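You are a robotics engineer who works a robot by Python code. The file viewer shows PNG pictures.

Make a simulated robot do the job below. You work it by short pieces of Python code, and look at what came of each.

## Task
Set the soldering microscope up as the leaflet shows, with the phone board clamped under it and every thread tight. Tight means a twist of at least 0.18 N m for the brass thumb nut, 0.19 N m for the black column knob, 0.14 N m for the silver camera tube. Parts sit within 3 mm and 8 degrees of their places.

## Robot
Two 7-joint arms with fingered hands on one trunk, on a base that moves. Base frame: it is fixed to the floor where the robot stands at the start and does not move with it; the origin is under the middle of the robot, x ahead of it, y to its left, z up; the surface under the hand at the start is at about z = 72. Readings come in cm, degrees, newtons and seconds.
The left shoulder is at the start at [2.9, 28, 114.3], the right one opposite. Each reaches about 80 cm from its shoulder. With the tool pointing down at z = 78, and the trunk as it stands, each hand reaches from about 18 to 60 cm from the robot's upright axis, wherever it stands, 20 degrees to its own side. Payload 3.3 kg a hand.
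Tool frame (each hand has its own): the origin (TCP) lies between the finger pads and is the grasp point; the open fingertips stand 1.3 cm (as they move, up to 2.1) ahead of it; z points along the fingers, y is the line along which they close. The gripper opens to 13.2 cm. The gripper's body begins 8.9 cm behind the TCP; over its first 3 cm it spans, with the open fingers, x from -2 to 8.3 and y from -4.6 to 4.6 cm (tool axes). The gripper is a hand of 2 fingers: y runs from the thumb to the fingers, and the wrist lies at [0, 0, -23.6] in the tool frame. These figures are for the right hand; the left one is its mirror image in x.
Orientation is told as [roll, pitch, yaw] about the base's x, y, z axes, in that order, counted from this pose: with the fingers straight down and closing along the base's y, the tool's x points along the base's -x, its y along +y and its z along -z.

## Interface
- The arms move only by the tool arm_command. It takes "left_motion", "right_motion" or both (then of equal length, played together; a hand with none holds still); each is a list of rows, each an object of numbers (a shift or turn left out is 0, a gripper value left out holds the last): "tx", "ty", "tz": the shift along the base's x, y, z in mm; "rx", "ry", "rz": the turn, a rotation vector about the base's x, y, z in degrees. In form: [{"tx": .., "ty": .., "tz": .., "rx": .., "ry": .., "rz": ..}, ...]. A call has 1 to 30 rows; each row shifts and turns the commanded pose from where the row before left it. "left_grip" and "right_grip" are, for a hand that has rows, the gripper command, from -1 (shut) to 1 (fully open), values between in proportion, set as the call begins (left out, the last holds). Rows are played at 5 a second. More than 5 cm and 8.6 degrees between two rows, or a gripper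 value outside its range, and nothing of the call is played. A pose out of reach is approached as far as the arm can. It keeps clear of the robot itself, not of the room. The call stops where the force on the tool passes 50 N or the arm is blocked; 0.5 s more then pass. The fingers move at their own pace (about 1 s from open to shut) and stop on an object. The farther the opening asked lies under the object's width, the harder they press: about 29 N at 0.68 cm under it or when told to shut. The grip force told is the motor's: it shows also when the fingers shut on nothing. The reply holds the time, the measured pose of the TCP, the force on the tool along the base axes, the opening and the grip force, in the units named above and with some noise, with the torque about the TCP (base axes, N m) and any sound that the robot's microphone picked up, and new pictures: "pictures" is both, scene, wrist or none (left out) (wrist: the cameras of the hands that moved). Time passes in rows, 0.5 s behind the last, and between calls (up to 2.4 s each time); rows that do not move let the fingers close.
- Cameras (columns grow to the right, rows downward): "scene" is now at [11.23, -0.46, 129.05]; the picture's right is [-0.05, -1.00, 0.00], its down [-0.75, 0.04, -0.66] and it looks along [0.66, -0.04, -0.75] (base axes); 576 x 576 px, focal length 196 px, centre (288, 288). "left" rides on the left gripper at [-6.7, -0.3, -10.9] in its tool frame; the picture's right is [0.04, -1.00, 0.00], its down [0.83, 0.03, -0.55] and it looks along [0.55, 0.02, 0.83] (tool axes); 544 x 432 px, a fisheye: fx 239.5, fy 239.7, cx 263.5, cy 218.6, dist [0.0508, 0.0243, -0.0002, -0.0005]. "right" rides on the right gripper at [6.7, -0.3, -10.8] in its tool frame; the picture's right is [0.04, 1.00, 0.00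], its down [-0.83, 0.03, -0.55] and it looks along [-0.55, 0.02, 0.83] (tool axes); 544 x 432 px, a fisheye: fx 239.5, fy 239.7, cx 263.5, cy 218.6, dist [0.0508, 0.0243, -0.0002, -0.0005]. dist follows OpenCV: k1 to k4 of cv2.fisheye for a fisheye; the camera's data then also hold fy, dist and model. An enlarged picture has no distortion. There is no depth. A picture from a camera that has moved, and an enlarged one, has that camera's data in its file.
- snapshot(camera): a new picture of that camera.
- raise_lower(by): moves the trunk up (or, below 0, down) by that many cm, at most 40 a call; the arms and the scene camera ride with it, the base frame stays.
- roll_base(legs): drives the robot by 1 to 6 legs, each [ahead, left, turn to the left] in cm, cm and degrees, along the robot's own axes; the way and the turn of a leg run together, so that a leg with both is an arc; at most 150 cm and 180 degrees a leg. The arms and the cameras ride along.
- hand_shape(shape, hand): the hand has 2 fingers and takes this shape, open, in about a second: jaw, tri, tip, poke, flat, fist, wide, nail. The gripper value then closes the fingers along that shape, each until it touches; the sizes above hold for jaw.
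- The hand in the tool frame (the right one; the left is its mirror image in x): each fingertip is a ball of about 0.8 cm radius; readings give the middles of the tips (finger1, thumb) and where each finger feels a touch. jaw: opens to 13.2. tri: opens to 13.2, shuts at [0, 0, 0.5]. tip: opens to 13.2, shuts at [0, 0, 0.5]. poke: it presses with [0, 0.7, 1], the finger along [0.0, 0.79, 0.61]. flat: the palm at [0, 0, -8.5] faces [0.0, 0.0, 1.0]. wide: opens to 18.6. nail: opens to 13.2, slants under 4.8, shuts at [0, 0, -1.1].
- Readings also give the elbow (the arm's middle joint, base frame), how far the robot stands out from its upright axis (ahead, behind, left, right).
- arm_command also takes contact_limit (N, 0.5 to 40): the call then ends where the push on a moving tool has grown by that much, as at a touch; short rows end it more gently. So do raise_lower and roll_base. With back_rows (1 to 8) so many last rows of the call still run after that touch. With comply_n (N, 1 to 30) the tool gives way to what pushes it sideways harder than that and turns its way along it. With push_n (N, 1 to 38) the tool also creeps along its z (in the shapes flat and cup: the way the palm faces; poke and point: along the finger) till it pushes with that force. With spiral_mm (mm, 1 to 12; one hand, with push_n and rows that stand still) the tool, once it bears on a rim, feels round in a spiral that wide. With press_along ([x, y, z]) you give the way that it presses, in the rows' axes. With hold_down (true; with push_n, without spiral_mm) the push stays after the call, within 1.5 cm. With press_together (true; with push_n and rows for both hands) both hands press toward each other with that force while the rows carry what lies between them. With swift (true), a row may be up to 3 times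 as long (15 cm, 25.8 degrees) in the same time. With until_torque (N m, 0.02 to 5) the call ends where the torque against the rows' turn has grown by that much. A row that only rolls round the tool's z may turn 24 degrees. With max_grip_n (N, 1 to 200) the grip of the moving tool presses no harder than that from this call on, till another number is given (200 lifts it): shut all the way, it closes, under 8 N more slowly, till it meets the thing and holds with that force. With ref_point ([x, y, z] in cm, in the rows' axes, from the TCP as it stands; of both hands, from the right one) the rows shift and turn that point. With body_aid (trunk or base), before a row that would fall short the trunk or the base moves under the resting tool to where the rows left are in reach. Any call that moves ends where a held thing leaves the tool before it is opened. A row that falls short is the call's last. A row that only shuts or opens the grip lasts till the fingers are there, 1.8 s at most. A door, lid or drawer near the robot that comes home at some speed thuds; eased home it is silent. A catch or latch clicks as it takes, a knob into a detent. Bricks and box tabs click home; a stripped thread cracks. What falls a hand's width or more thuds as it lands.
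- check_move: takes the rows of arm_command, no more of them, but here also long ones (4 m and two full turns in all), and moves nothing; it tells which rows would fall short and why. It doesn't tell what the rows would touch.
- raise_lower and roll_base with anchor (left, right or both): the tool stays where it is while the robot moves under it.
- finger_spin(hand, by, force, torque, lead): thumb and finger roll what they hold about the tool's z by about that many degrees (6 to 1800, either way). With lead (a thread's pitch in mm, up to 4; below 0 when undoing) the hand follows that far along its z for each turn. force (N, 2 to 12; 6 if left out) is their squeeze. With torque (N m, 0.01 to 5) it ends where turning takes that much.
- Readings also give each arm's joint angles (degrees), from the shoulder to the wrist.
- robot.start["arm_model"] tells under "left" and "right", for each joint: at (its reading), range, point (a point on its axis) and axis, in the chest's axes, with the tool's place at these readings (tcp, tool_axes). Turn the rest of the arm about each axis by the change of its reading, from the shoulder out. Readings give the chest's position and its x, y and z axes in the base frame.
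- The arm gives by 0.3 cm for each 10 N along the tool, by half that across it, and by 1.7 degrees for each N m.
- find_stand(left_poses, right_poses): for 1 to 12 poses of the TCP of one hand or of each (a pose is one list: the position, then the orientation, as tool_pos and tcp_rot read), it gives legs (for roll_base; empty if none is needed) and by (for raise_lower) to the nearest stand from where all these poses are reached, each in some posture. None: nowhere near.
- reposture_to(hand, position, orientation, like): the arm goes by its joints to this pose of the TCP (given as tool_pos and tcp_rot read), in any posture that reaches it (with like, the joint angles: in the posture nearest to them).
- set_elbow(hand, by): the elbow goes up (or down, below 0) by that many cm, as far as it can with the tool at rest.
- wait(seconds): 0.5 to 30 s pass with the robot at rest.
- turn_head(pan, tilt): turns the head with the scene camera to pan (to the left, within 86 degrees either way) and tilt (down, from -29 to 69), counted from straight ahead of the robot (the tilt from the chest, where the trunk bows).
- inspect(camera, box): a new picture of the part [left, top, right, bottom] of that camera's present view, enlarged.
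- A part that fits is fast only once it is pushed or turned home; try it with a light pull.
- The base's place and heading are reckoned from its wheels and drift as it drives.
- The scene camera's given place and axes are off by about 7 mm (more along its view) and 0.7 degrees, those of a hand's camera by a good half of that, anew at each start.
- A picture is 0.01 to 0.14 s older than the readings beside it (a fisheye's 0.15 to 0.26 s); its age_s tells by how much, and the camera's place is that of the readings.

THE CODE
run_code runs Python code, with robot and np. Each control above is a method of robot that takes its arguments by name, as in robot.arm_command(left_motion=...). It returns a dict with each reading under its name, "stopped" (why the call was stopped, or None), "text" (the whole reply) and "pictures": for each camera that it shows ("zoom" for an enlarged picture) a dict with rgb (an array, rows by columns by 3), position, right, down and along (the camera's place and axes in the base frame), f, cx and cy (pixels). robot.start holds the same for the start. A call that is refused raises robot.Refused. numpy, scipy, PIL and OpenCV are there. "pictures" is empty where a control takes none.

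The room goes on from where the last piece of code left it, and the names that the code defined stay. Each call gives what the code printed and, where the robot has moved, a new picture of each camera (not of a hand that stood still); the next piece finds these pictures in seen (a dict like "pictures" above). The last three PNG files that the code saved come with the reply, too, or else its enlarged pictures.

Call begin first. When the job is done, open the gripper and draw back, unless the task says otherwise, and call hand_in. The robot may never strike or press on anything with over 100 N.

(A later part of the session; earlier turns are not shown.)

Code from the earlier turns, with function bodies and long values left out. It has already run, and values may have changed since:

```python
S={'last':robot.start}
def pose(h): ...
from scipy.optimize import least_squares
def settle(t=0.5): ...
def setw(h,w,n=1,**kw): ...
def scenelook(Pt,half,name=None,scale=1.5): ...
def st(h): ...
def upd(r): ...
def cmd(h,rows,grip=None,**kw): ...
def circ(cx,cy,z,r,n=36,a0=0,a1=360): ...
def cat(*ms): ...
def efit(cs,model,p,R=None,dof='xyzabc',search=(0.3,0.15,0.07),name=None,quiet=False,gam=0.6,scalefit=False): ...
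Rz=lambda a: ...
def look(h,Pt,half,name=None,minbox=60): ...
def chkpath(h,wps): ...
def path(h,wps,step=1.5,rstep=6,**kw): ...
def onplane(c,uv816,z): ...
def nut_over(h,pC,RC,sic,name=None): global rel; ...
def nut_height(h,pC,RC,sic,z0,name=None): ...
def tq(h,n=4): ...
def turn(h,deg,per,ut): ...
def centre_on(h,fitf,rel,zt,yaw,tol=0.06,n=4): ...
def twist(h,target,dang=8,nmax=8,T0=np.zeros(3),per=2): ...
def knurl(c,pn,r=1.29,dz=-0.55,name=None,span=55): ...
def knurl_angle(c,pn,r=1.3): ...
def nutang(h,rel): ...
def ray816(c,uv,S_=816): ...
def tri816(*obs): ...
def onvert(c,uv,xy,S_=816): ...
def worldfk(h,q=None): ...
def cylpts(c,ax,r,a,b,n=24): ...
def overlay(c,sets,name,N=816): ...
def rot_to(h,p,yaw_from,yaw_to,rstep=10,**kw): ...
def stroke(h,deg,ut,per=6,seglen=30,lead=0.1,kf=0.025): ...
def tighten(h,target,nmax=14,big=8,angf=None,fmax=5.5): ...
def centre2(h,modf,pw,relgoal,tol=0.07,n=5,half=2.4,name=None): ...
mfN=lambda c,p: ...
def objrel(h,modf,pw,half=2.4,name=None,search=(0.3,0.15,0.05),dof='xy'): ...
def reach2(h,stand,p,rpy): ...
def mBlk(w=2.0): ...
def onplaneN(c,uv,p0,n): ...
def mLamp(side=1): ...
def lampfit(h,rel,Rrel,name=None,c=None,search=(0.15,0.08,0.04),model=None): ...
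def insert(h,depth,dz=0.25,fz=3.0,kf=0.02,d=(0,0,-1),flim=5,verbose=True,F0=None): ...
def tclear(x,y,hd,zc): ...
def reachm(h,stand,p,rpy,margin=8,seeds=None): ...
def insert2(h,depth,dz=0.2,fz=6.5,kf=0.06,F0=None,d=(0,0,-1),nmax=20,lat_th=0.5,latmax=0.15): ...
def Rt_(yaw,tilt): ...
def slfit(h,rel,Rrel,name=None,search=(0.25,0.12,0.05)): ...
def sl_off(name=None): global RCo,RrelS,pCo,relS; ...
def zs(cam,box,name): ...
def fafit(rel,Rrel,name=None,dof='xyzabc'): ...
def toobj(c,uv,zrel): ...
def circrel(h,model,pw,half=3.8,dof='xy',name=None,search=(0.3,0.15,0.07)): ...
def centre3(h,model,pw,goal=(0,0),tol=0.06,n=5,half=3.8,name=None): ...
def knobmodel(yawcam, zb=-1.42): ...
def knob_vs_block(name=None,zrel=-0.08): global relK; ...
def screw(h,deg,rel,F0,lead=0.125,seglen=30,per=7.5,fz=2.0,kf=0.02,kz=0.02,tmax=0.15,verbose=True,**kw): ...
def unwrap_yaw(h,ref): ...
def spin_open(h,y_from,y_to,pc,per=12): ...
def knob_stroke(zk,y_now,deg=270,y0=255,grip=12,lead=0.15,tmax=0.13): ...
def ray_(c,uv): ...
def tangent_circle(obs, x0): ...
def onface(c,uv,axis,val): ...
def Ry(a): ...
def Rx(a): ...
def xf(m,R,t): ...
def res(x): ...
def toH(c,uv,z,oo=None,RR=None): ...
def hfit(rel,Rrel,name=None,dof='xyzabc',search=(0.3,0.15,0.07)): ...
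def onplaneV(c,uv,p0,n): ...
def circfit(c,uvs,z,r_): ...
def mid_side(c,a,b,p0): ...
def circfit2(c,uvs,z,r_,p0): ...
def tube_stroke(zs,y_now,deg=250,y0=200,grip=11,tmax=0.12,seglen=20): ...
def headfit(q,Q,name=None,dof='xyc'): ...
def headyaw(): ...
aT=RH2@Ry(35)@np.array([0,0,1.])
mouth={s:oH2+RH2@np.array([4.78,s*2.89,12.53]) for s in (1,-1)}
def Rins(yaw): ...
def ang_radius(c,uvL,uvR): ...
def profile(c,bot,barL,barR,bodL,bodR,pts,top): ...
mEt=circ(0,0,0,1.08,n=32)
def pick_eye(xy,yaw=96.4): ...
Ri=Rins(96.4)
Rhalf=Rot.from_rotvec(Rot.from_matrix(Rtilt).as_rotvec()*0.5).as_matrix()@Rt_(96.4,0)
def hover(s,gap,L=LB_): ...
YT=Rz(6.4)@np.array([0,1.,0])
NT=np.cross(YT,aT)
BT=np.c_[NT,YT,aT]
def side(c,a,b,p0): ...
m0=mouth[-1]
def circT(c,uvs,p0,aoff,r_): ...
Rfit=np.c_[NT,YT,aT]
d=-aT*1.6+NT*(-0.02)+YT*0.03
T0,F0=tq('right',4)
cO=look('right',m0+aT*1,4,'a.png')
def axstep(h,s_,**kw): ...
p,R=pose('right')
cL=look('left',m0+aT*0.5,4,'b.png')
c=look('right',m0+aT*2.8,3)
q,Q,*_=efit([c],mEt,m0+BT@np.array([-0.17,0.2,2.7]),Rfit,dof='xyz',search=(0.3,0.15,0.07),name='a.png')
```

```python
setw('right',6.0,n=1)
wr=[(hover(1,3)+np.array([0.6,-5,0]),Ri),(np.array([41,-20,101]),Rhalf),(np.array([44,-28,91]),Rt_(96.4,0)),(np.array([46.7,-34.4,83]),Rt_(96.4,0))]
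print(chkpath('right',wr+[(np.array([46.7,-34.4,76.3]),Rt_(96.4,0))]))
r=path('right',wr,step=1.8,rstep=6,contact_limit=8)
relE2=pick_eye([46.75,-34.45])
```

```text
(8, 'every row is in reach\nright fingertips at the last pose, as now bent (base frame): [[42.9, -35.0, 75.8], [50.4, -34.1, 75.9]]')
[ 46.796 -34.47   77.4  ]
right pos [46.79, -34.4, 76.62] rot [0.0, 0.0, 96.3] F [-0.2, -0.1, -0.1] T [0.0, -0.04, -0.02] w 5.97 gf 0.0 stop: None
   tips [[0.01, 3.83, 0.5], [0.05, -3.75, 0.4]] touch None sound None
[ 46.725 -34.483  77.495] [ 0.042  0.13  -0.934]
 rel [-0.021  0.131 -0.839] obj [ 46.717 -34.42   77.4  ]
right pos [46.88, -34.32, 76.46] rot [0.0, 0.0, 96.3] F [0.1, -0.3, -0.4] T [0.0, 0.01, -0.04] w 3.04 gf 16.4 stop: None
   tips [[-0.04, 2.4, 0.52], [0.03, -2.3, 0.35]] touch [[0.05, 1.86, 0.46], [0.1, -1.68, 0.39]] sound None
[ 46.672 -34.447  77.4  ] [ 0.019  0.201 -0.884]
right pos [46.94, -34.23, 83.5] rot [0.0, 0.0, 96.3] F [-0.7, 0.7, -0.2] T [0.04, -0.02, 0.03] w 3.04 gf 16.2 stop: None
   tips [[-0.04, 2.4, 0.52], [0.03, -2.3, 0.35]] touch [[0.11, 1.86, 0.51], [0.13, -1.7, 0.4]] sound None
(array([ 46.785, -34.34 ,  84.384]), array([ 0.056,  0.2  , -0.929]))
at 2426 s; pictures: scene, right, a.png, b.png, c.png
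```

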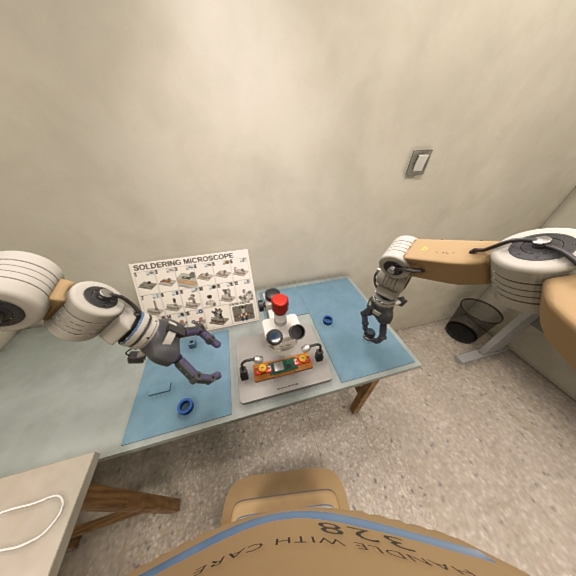

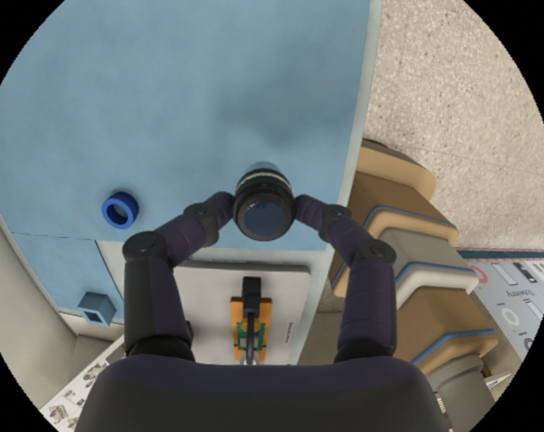

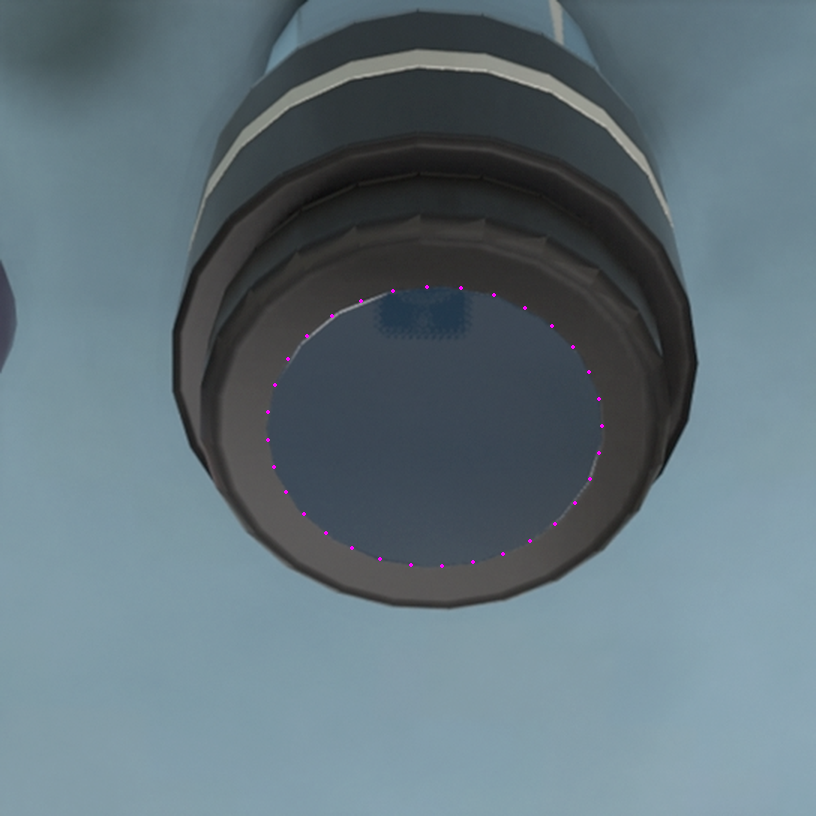

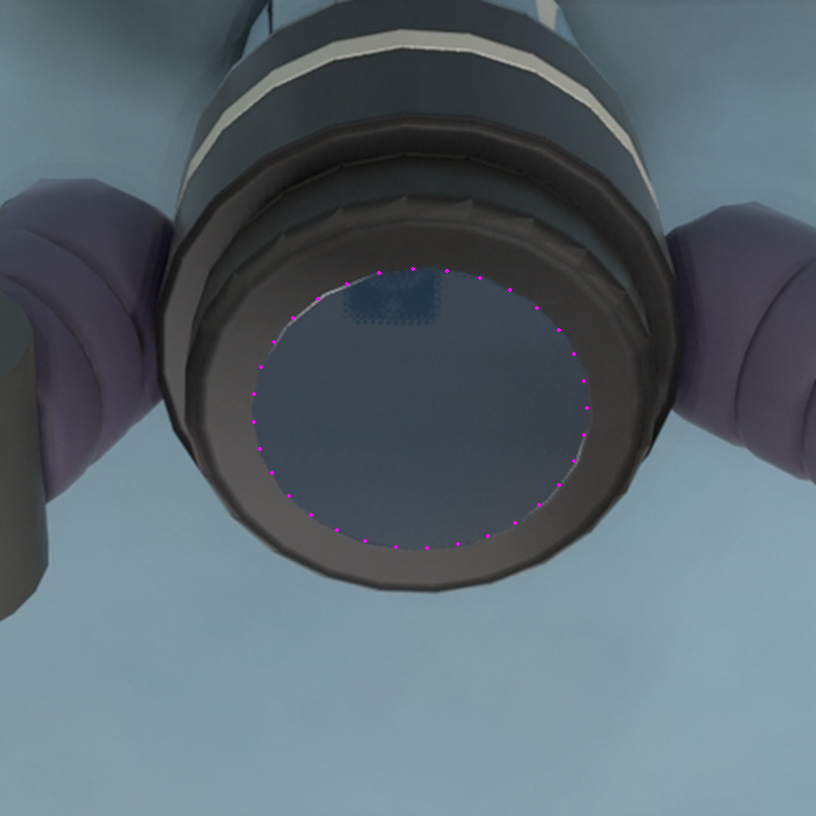

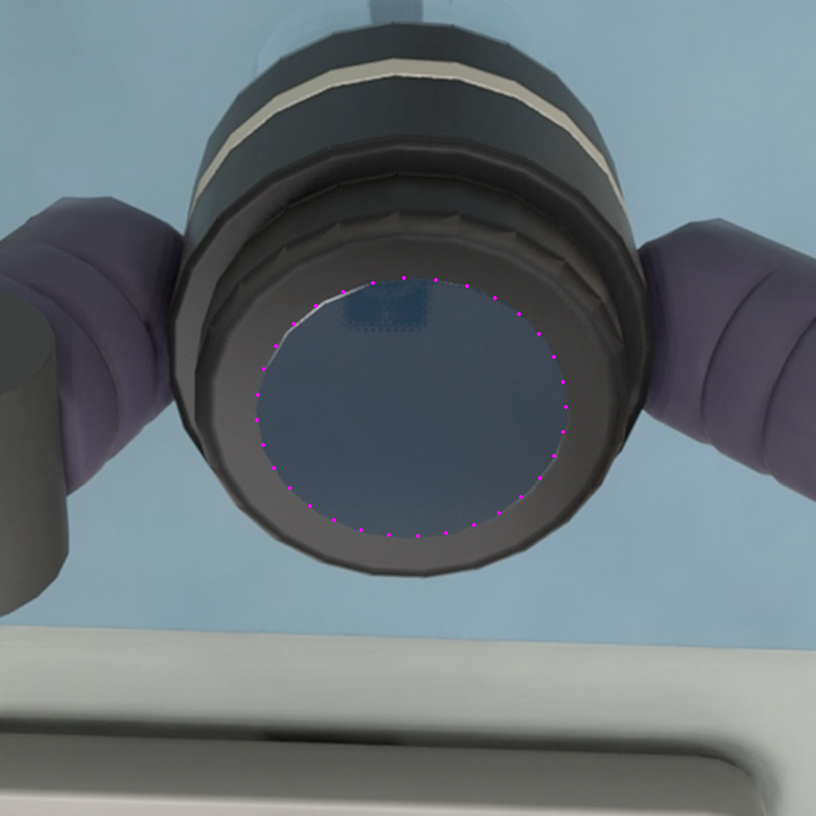

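```python
LB2=4.08; m1=mouth[1]; off=BT@np.array([-0.1,0.2,-0.2])
wr=[(np.array([44,-28,91]),Rt_(96.4,0)),(np.array([41,-20,101]),Rhalf),(hover(1,2.5,LB2)+np.array([0.6,-5,0]),Ri),(hover(1,2.5,LB2)+off,Ri),(hover(1,1.5,LB2)+off,Ri)]
print(chkpath('right',wr+[(hover(1,-2.2,LB2),Ri)]))
r=path('right',wr,step=1.3,rstep=5,contact_limit=6); settle(0.6); st('right'); print(S['last']['right_joint angles'])
cO=look('right',m1+aT*1.5,4.0,'a.png')
cL=look('left',m1+aT*1.5,5,'b.png')
p,R=pose('right'); print('tcp',BT.T@(p-m1))
```

```text
(8, 'every row is in reach\nright fingertips at the last pose, as now bent (base frame): [[37.0, -8.6, 98.6], [40.7, -8.2, 101.4]]')
right pos [36.57, -8.24, 103.16] rot [-36.2, 0.1, 96.4] F [0.3, 0.6, -0.3] T [-0.01, 0.01, 0.01] w 3.03 gf 15.8 stop: None
   tips [[-0.04, 2.4, 0.52], [0.03, -2.3, 0.35]] touch [[0.02, 1.9, 0.49], [0.09, -1.72, 0.44]] sound None
[132.6, -1.4, -105.1, 129.4, -70.4, -9.1, 30.7]
tcp [-0.18   0.37   5.246]
at 2444 s; pictures: scene, right, a.png, b.png
```

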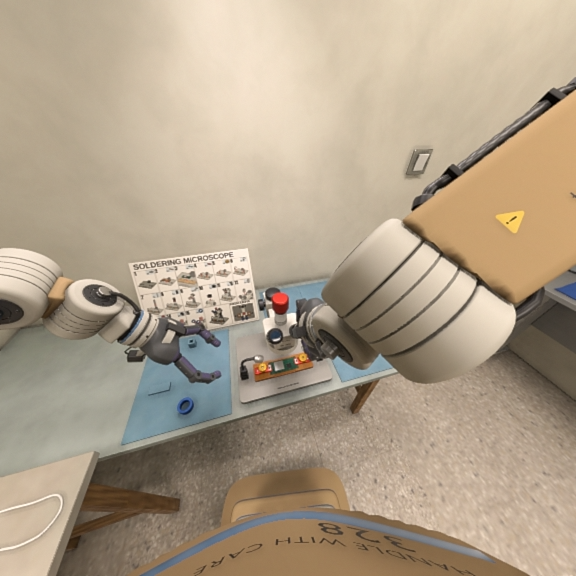

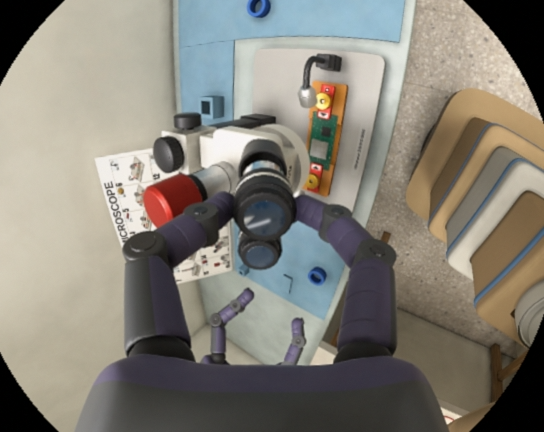

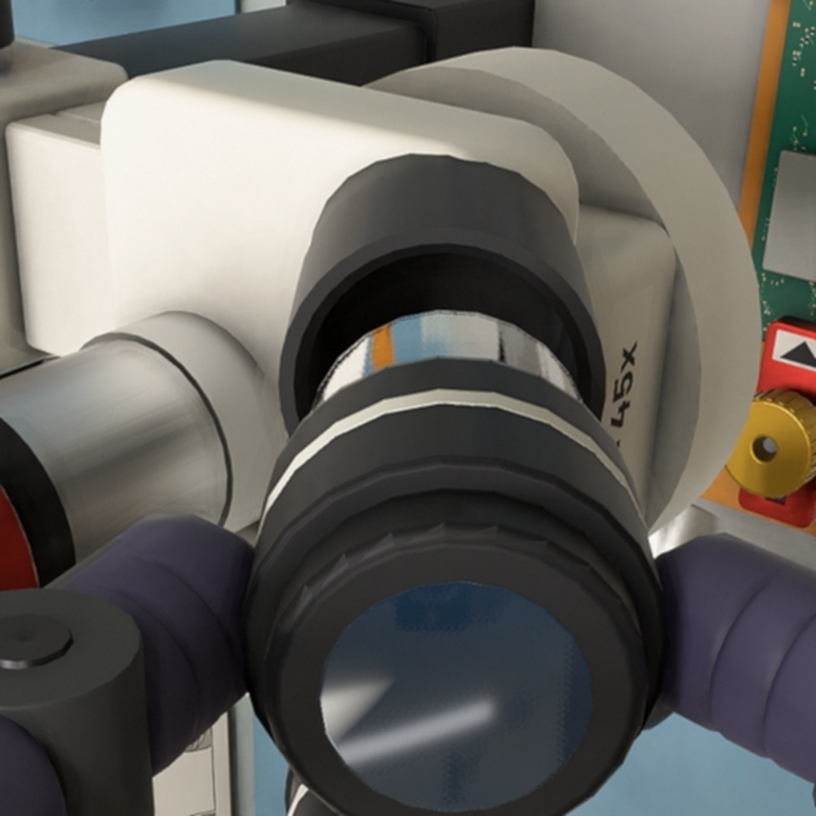

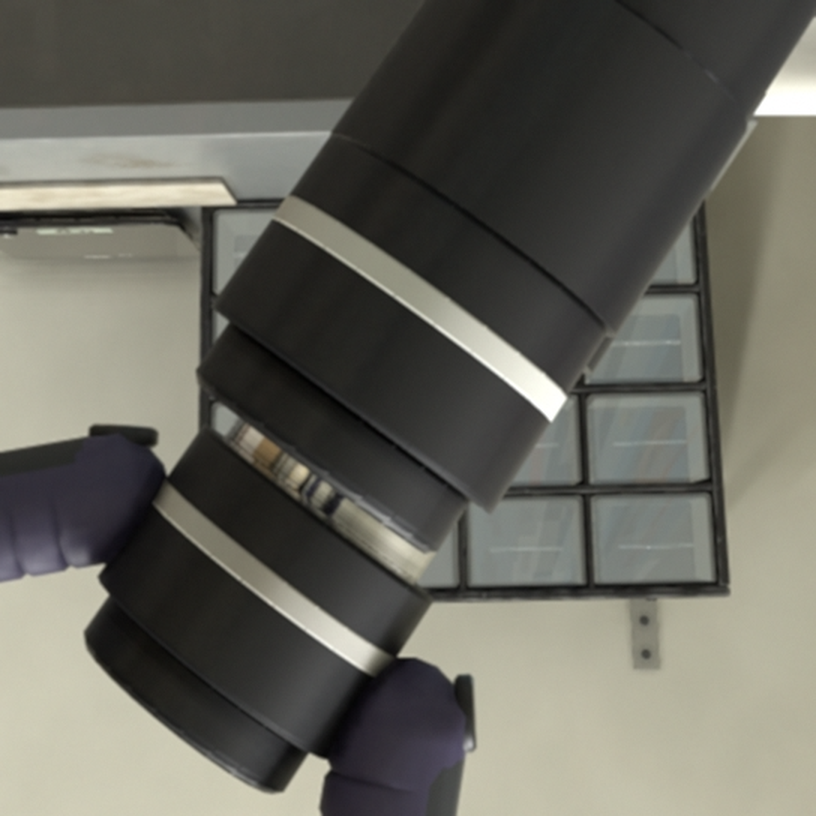

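```python
for nm,a,b in [('body low',(205,428),(432,596)),('body top',(99,574),(322,755))]:
    print(nm,side(cL,a,b,m1))
print('mouth',circT(cO,[(280,380),(295,315),(355,250),(440,227),(520,250),(585,320),(606,390)],m1,-0.2,1.85))
print('barrel',circT(cO,[(315,400),(340,357),(390,322),(445,310),(500,320),(555,358),(579,400)],m1,1.3,1.5))
print('body low',circT(cO,[(292,435),(335,395),(385,368),(450,357),(510,365),(575,402),(610,438)],m1,3.35,1.8))
p,R=pose('right'); c=look('right',p+R@relE2,2.6)
q,Q,*_=efit([c],mEt,p+R@relE2,Rfit,dof='xy',search=(0.2,0.1,0.05)); print('lens',BT.T@(q-m1))
```

```text
body low (array([-0.177, -0.   ,  3.34 ]), np.float64(3.51))
body top (array([-0.245,  0.   ,  5.536]), np.float64(3.487))
mouth (array([-0.229,  0.19 ]), array([-0.03, -0.01,  0.02,  0.02, -0.01, -0.05,  0.02]))
barrel (array([-0.29 ,  0.217]), array([-0.03, -0.  ,  0.  ,  0.01,  0.01, -0.01, -0.03]))
body low (array([-0.305,  0.225]), array([-0.01, -0.01,  0.01,  0.01,  0.02, -0.01, -0.01]))
fit [ 35.961  -8.432 103.755] rpy [  0.  -36.    6.4] sc 1.000 inl 30/32 med 0.009
lens [-0.337  0.246  6.095]
at 2444 s; pictures: 3451_zoom.png
```

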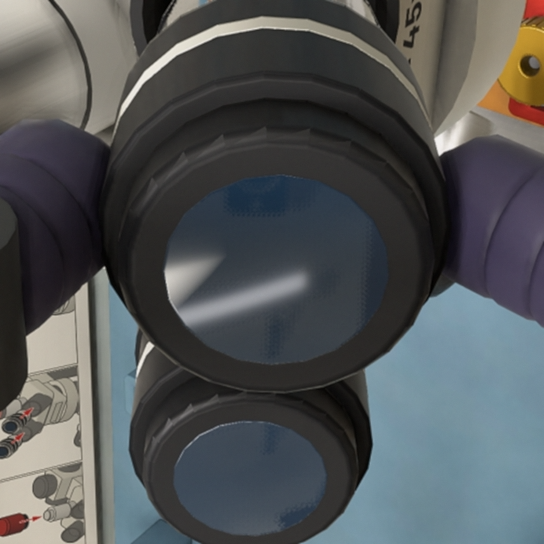

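```python
d=-aT*1.0+NT*(0.06)+YT*(-0.03)
cmd('right',[{'tx':d[0]*2.5,'ty':d[1]*2.5,'tz':d[2]*2.5}]*4+[{},{}],contact_limit=3); p,R=pose('right'); print('tcp',BT.T@(p-m1))
T0,F0=tq('right',4); print(T0,F0)
insert2('right',3.0,dz=0.2,fz=6,F0=F0,d=tuple(-aT),nmax=24); st('right'); p,R=pose('right'); print('tcp',BT.T@(p-m1))
cO=look('right',m1+aT*0.5,3,'a.png')
```

```text
tcp [-0.059  0.282  4.231]
[0.01 0.   0.  ] [-0.25  -0.2   -0.925]
  s 0.01 ax 0.3 lat [0.5 0.4 0.4] p [ 37.27  -8.26 102.41]
  s 0.20 ax 0.2 lat [0.2 0.6 0.2] p [ 37.5   -8.31 102.34]
  s 0.28 ax 0.2 lat [ 0.5 -0.6  0.3] p [ 37.47  -8.16 102.23]
  s 0.52 ax 0.8 lat [ 0.  -0.2  0. ] p [ 37.58  -8.3  102.  ]
  s 0.75 ax -0.2 lat [-1.   0.6 -0.7] p [ 37.7   -8.24 101.8 ]
  s 0.76 ax -0.2 lat [-0.2 -0.1 -0.2] p [ 37.59  -8.18 101.72]
  s 1.04 ax -0.7 lat [-0.4 -0.1 -0.3] p [ 37.83  -8.19 101.54]
  s 1.32 ax -0.1 lat [-0.  -0.1 -0. ] p [ 38.02  -8.15 101.34]
  s 1.42 ax -0.4 lat [0.1 0.1 0.1] p [ 38.14  -8.1  101.3 ]
  s 1.76 ax 0.6 lat [-0.4  0.  -0.3] p [ 38.19  -8.14 100.92]
  s 1.89 ax -0.3 lat [ 0.6 -0.3  0.4] p [ 38.28  -8.17 100.82]
  s 2.08 ax 0.1 lat [-0.3  0.1 -0.2] p [ 38.48  -8.12 100.74]
  s 2.39 ax 1.8 lat [0.7 0.  0.5] p [ 38.64  -8.15 100.47]
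  s 2.42 ax 5.1 lat [-0.1  0.4 -0. ] p [ 38.69  -8.16 100.46]
  s 2.55 ax 8.4 lat [-0.9 -1.6 -0.8] p [ 38.75  -8.05 100.35]
  s 2.56 ax 7.7 lat [-0.  -0.7 -0.1] p [ 38.77  -8.11 100.35]
right pos [38.77, -8.11, 100.35] rot [-36.3, 0.1, 96.4] F [-4.8, -1.4, 4.9] T [-0.01, 0.0, 0.02] w 3.08 gf 15.9 stop: None
   tips [[-0.03, 2.27, 0.55], [0.03, -2.3, 0.35]] touch [[0.01, 1.83, 0.57], [0.08, -1.67, 0.4]] sound None
tcp [-0.051  0.254  1.679]
at 2474 s; pictures: scene, right, a.png
```

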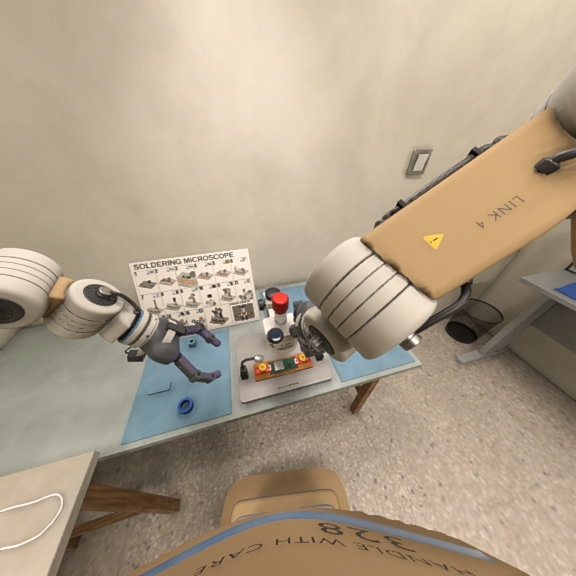

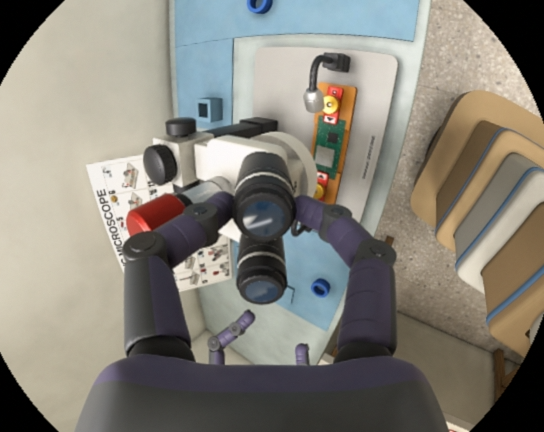

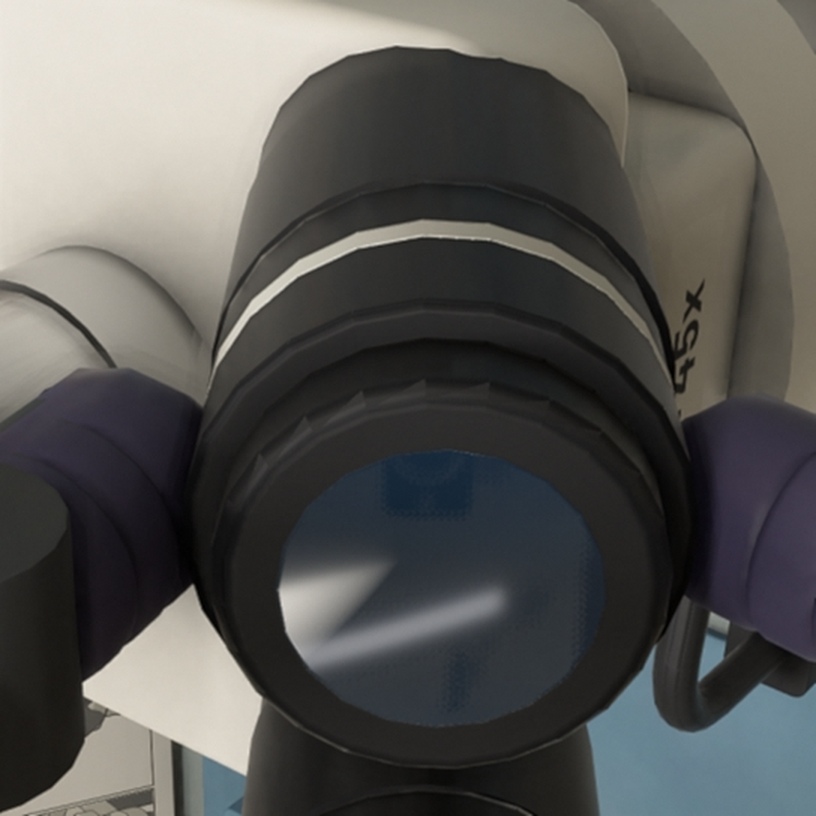

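```python
axstep('right',-0.2); setw('right',5.4,n=3); st('right')
p,R=pose('right')
r=path('right',[(p+aT*6,R)],step=0.8,contact_limit=4); settle(0.5)
lens={}
for s in (1,-1):
    c=look('right',mouth[s]+aT*2.8,3)
    q,Q,*_=efit([c],mEt,mouth[s]+BT@np.array([-0.2,0.15,2.8]),Rfit,dof='xyz',search=(0.3,0.15,0.07),name='a.png' if s==1 else 'b.png'); print('lens',s,BT.T@(q-mouth[s])); lens[s]=q
for stn_ in [(0,-6,5,120),(0,-4,5,120),(0,-8,0,120),(0,-3,8,118),(0,-5,0,116),(0,0,5,116),(0,0,0,112),(0,-3,0,112)]:
    o1=[];o2=[]
    for Pp in [mouth[1]+aT*8,mouth[1]+aT*3.5]:
        j,e=reachm('right',stn_,Pp,Ri); o1.append((round(e,1),j[3],j[4]))
    for Pp in [mouth[-1]+aT*8,mouth[-1]+aT*3.5]:
        j,e=reachm('left',stn_,Pp,Ri); o2.append((round(e,1),j[3],j[4]))
    print(stn_,o1,o2)
for stn_ in [(6,-5,0,116),(8,-5,0,120),(10,-4,0,120),(4,-8,5,112),(0,-8,10,112)]:
    print(stn_,reachm('right',stn_,np.array([61.9,-26.5,74]),Rt_(96.4,0)),tclear(*stn_))
```

```text
right pos [38.72, -8.27, 100.39] rot [-36.2, 0.1, 96.4] F [-0.1, 0.6, -0.6] T [0.0, -0.04, -0.03] w 5.44 gf 0.0 stop: None
   tips [[0.04, 3.53, 0.49], [-0.03, -3.6, 0.53]] touch None sound None
fit [ 37.967  -8.504 101.207] rpy [  0.  -36.    6.4] sc 1.000 inl 32/32 med 0.004
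lens 1 [-0.228 -0.049  2.867]
fit [ 36.175  -4.616 103.241] rpy [  0.  -36.    6.4] sc 1.000 inl 16/32 med 0.010
lens -1 [-0.123 -1.765  5.305]
(0, -6, 5, 120) [(0.0, 128, -76), (0.0, 124, -76)] [(0.5, 114, -76), (0.7, 110, -76)]
(0, -4, 5, 120) [(0.0, 133, -76), (0.0, 128, -76)] [(1.5, 111, -76), (1.6, 108, -76)]
(0, -8, 0, 120) [(0.0, 119, -75), (0.0, 114, -74)] [(0.0, 122, -76), (0.0, 119, -76)]
(0, -3, 8, 118) [(0.1, 136, -76), (0.0, 133, -76)] [(2.1, 107, -76), (2.3, 104, -76)]
(0, -5, 0, 116) [(0.0, 123, -75), (0.0, 120, -74)] [(0.0, 112, -76), (0.0, 111, -76)]
(0, 0, 5, 116) [(0.5, 136, -76), (0.0, 135, -75)] [(2.9, 104, -76), (3.0, 102, -76)]
(0, 0, 0, 112) [(0.0, 129, -74), (0.0, 127, -73)] [(1.5, 100, -76), (1.7, 100, -76)]
(0, -3, 0, 112) [(0.0, 123, -75), (0.0, 121, -74)] [(0.0, 103, -76), (0.2, 103, -76)]
(6, -5, 0, 116) ([78, -7, -139, 13, -56, 41, -56], 2.4) 16.70024465096219
(8, -5, 0, 120) ([74, -7, -139, 14, -52, 38, -54], 2.0) 14.709789850998524
(10, -4, 0, 120) ([76, -4, -139, 20, -53, 36, -53], 0.6) 12.621752151275713
(4, -8, 5, 112) ([89, 0, -139, 32, -53, 38, -45], 1.8) 19.83209961667329
(0, -8, 10, 112) ([86, 3, -139, 23, -54, 40, -49], 2.7) 23.16045449981921
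at 2481 s; pictures: scene, right, a.png, b.png
```

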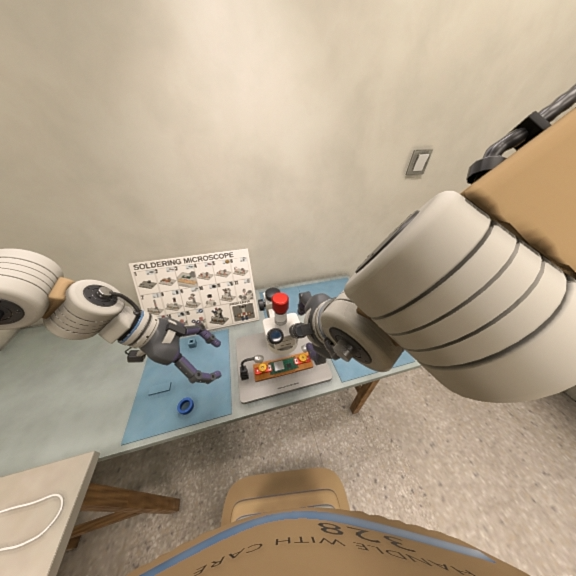

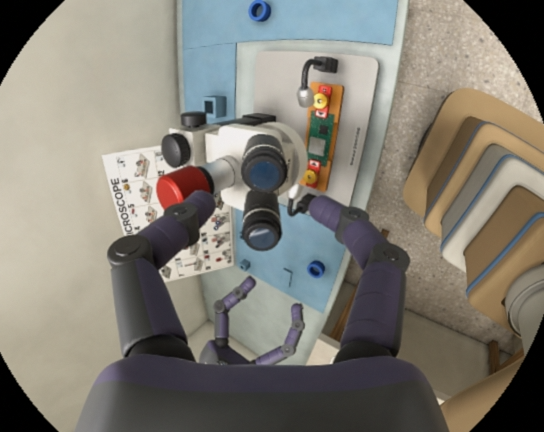

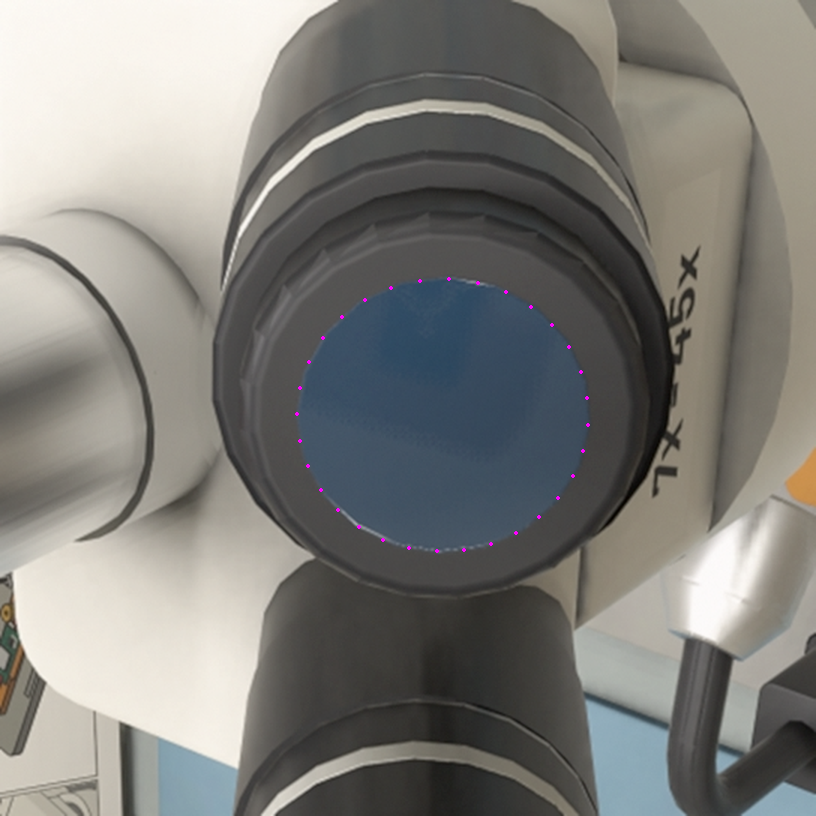

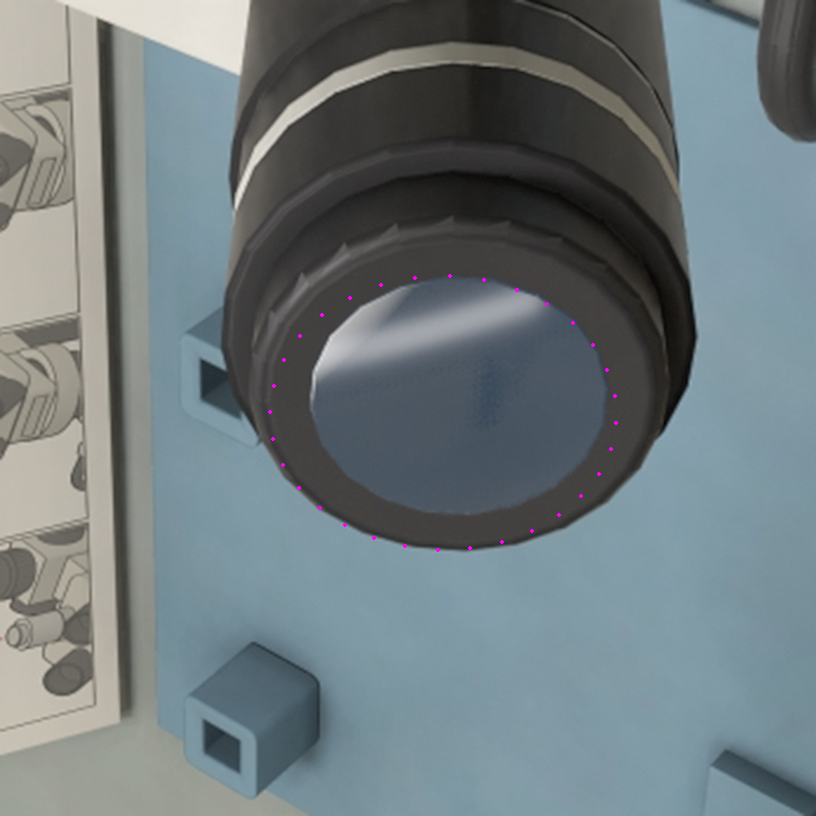

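```python
wr=[(hover(1,4.5)+np.array([0.6,-5,0]),Ri),(np.array([41,-22,101]),Rhalf),(np.array([44,-32,92]),Rt_(96.4,0))]
r=path('right',wr,step=1.8,rstep=6,contact_limit=8)
wl=[(np.array([37,22,92]),Rt_(96.4,30)),(np.array([37,29,80]),Rt_(96.4,25))]
print(chkpath('left',wl))
r=path('left',wl,step=1.8,rstep=6,contact_limit=8); settle(0.6); st('left')
cU1=look('left',np.array([37.4,24.8,73.5]),3.5,'a.png')
c=look('left',np.array([66,24,77]),7,'b.png')
c=scenelook(np.array([66,24,77]),7,'c.png')
```

```text
(4, 'every row is in reach\nleft fingertips at the last pose, as now bent (base frame): [[33.3, 28.3, 79.6], [41.0, 29.2, 79.6]]')
left pos [37.2, 29.02, 79.97] rot [-0.2, 25.4, 96.1] F [0.1, -1.0, 0.0] T [0.0, 0.0, 0.0] w 6.04 gf 0.0 stop: None
   tips [[-0.02, 3.82, 0.47], [-0.05, -3.97, 0.54]] touch None sound None
at 2506 s; pictures: scene, right, left, a.png, b.png, c.png
```

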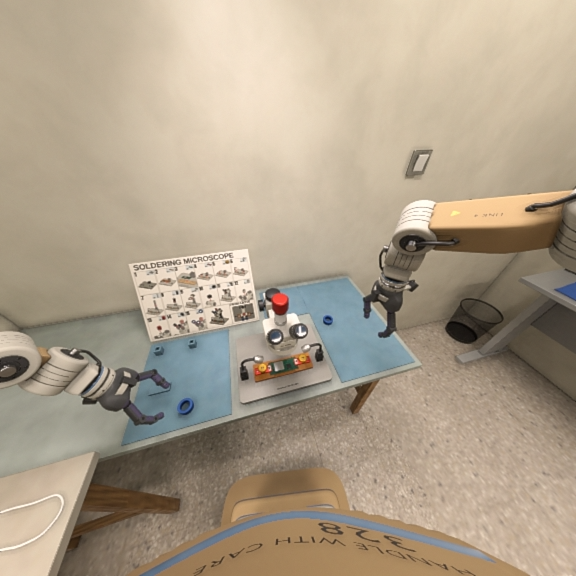

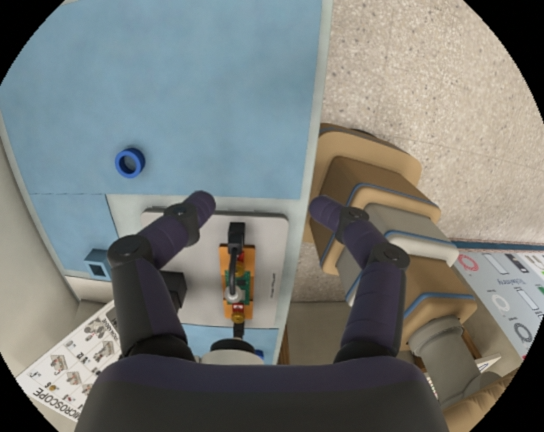

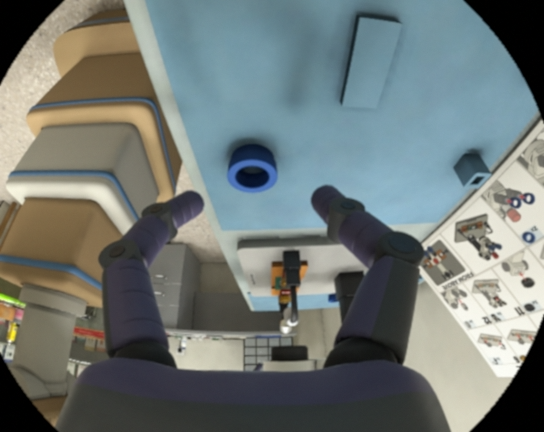

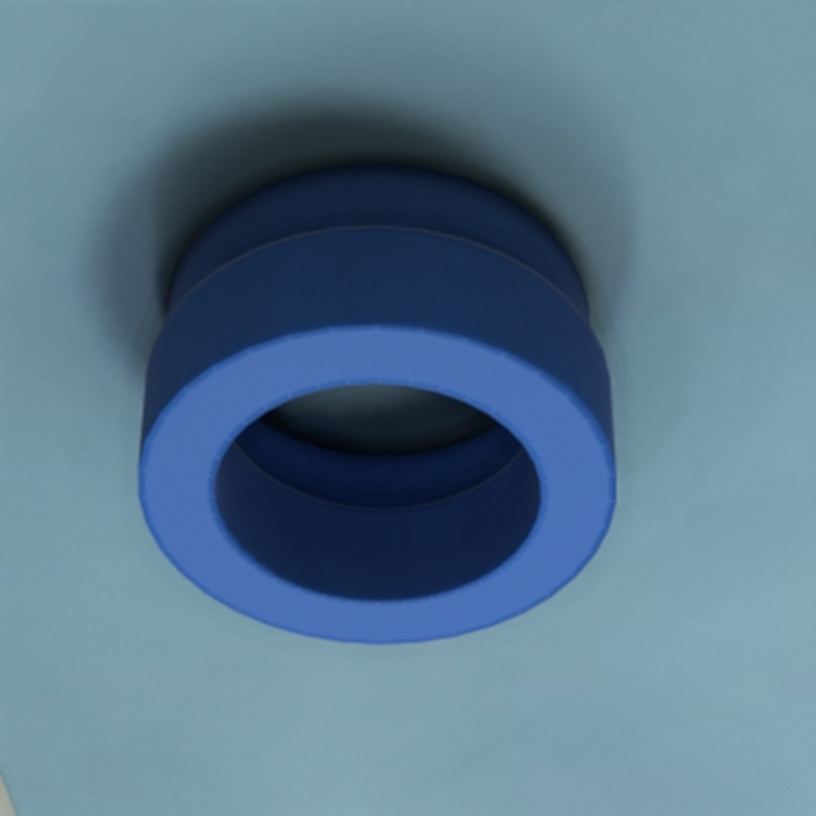

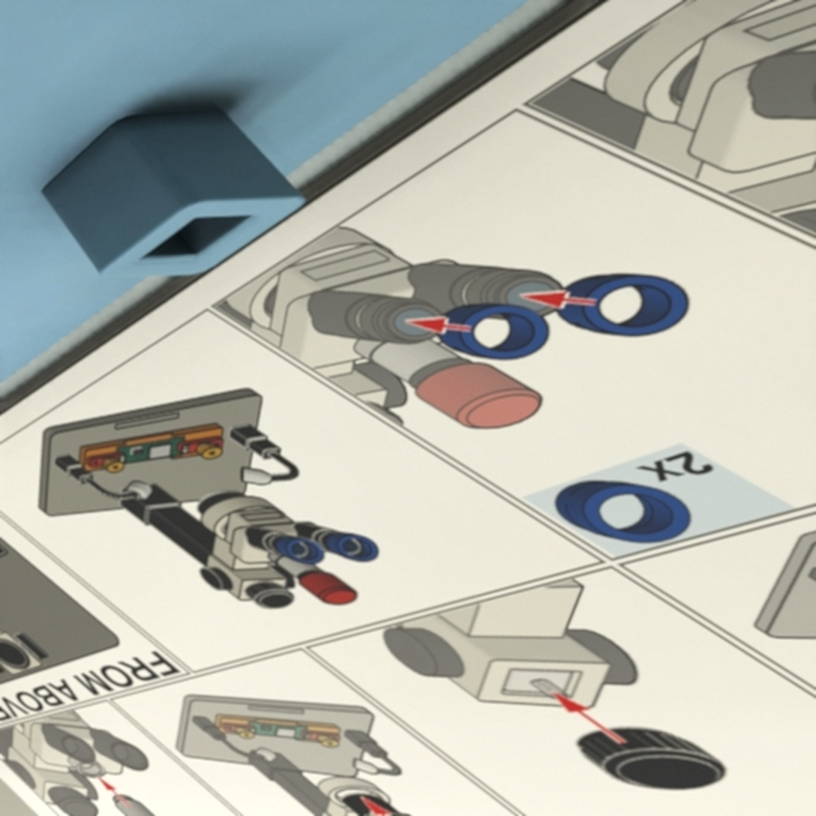

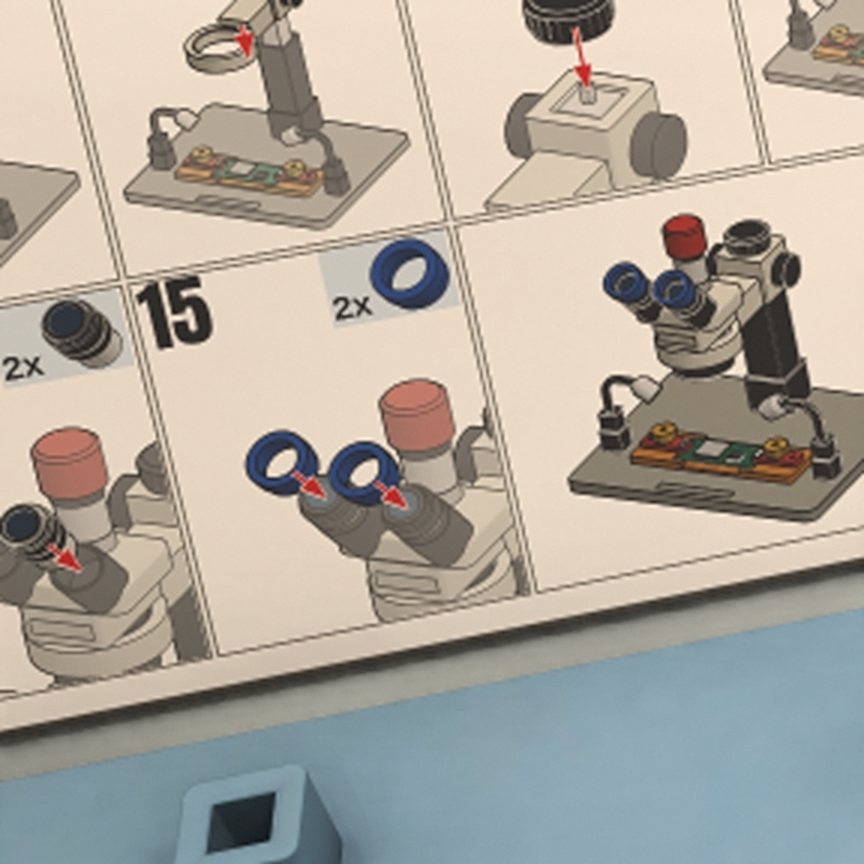

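```python
cen=profile(cU1,(380,163),(170,295),(589,305),(140,470),(616,485),[(378,226),(377,325)],(377,488))
r=path('left',[(np.array([cen[0],cen[1],79]),Rt_(96.4,0))],step=1.5,rstep=6); settle(0.6); st('left')
mCup=cat(circ(0,0,0,2.05,n=40),circ(0,0,0,1.42,n=30))
c=look('left',np.array([cen[0],cen[1],74]),3.2)
q,Q,*_=efit([c,cU1],mCup,np.array([cen[0],cen[1],74.45]),np.eye(3),dof='xyzs',name='a.png')
for uv in [(140,475),(616,490),(214,487),(543,492)]: print(np.linalg.norm(onplane(cU1,uv,q[2])-q))
```

```text
centre [37.032 25.035] r barrel 1.8889437839187642 r body 2.0286021074200953 z [np.float64(73.35), np.float64(74.44)] top 74.32693199426087
left pos [37.14, 25.06, 78.85] rot [-0.1, -0.2, 96.6] F [0.0, -0.5, -0.3] T [0.0, 0.02, -0.01] w 6.04 gf 0.0 stop: None
   tips [[-0.02, 3.82, 0.47], [-0.05, -3.97, 0.54]] touch None sound None
fit [37.04  24.742 74.192] rpy [0. 0. 0.] sc 1.012 inl 134/140 med 0.011
2.060774367297814
2.0738806285492513
1.4249850577750671
1.4383996265462518
at 2508 s; pictures: scene, left, a.png
```

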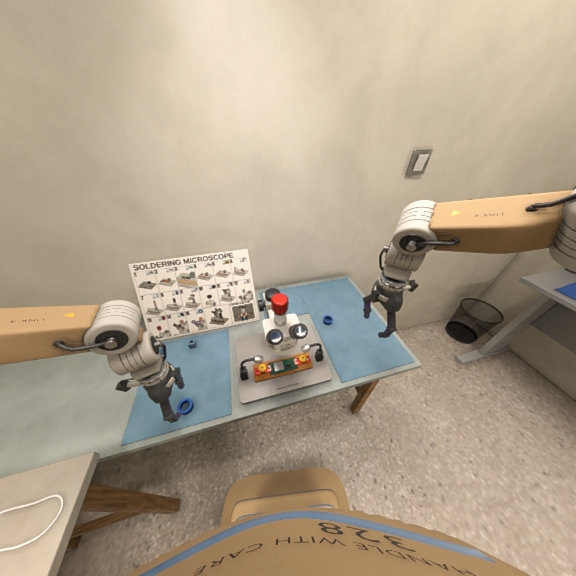

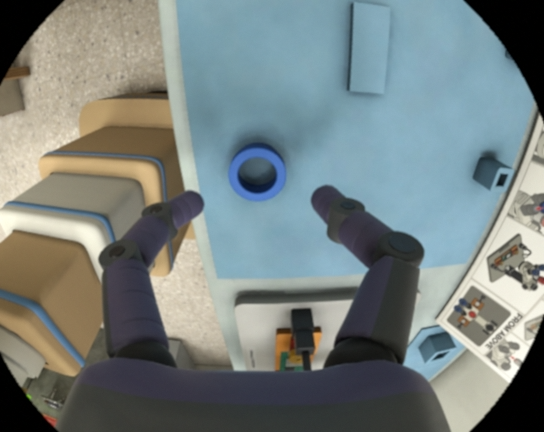

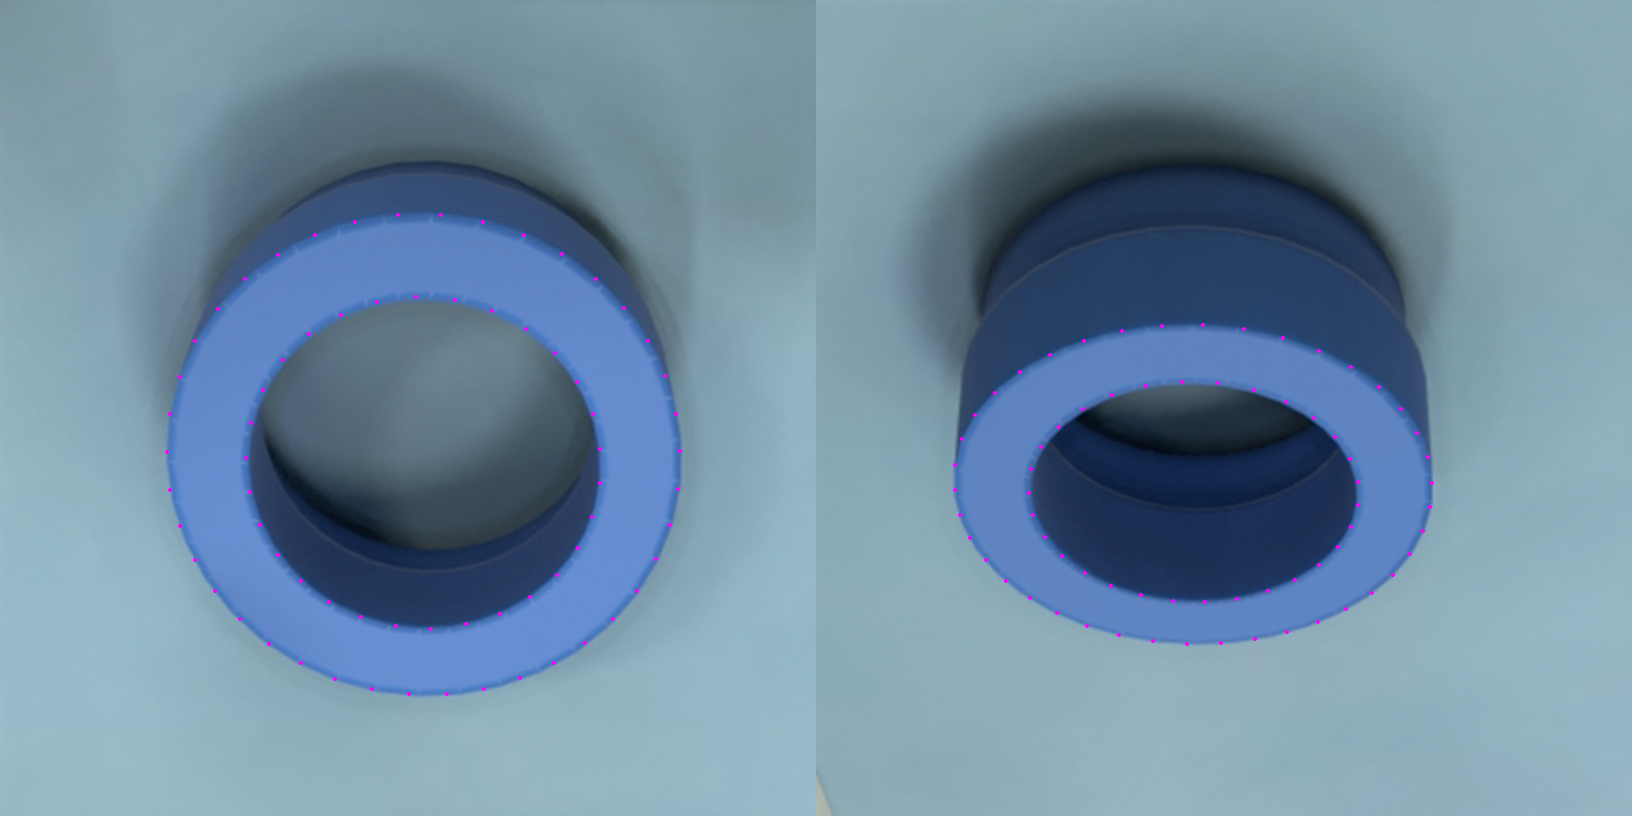

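```python
import inspect as _i
print(st('left')); print(st('right'))
r=robot.snapshot(camera='scene')
```

```text
left pos [37.14, 25.06, 78.85] rot [-0.1, -0.2, 96.6] F [0.0, -0.5, -0.3] T [0.0, 0.02, -0.01] w 6.04 gf 0.0 stop: None
   tips [[-0.02, 3.82, 0.47], [-0.05, -3.97, 0.54]] touch None sound None
None
right pos [44.1, -31.97, 92.07] rot [-0.1, 0.3, 96.6] F [0.1, 0.1, -0.3] T [0.02, -0.03, -0.01] w 5.44 gf 0.1 stop: None
   tips [[0.04, 3.53, 0.49], [-0.03, -3.6, 0.53]] touch None sound None
None
at 2508 s; pictures: none, as the robot has not moved
```

```python
q,rel=circrel('left',mCup,np.array([37.04,24.74,74.3]),half=3.0,dof='xy',name='a.png',search=(0.25,0.1,0.05)); print(q,rel)
r=path('left',[(np.array([q[0],q[1],76.6]),Rt_(96.4,0))],step=0.8,contact_limit=4); settle(0.5); st('left')
q2,rel2=circrel('left',mCup,q,half=3.0,dof='xyz',name='b.png',search=(0.2,0.1,0.05)); print(q2,rel2)
print(mCup[0].shape if isinstance(mCup,tuple) else type(mCup))
```

```text
[37.044 24.774 74.3  ] [0.255 0.079 4.582]
left pos [37.1, 24.82, 76.74] rot [-0.1, -0.2, 96.6] F [0.3, 0.2, 1.1] T [0.01, 0.0, 0.01] w 6.04 gf 0.0 stop: None
   tips [[-0.02, 3.82, 0.47], [-0.05, -3.97, 0.54]] touch None sound None
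[37.098 24.832 74.223] [-0.006 -0.025  2.477]
(70, 3)
at 2510 s; pictures: scene, left, a.png, b.png
```

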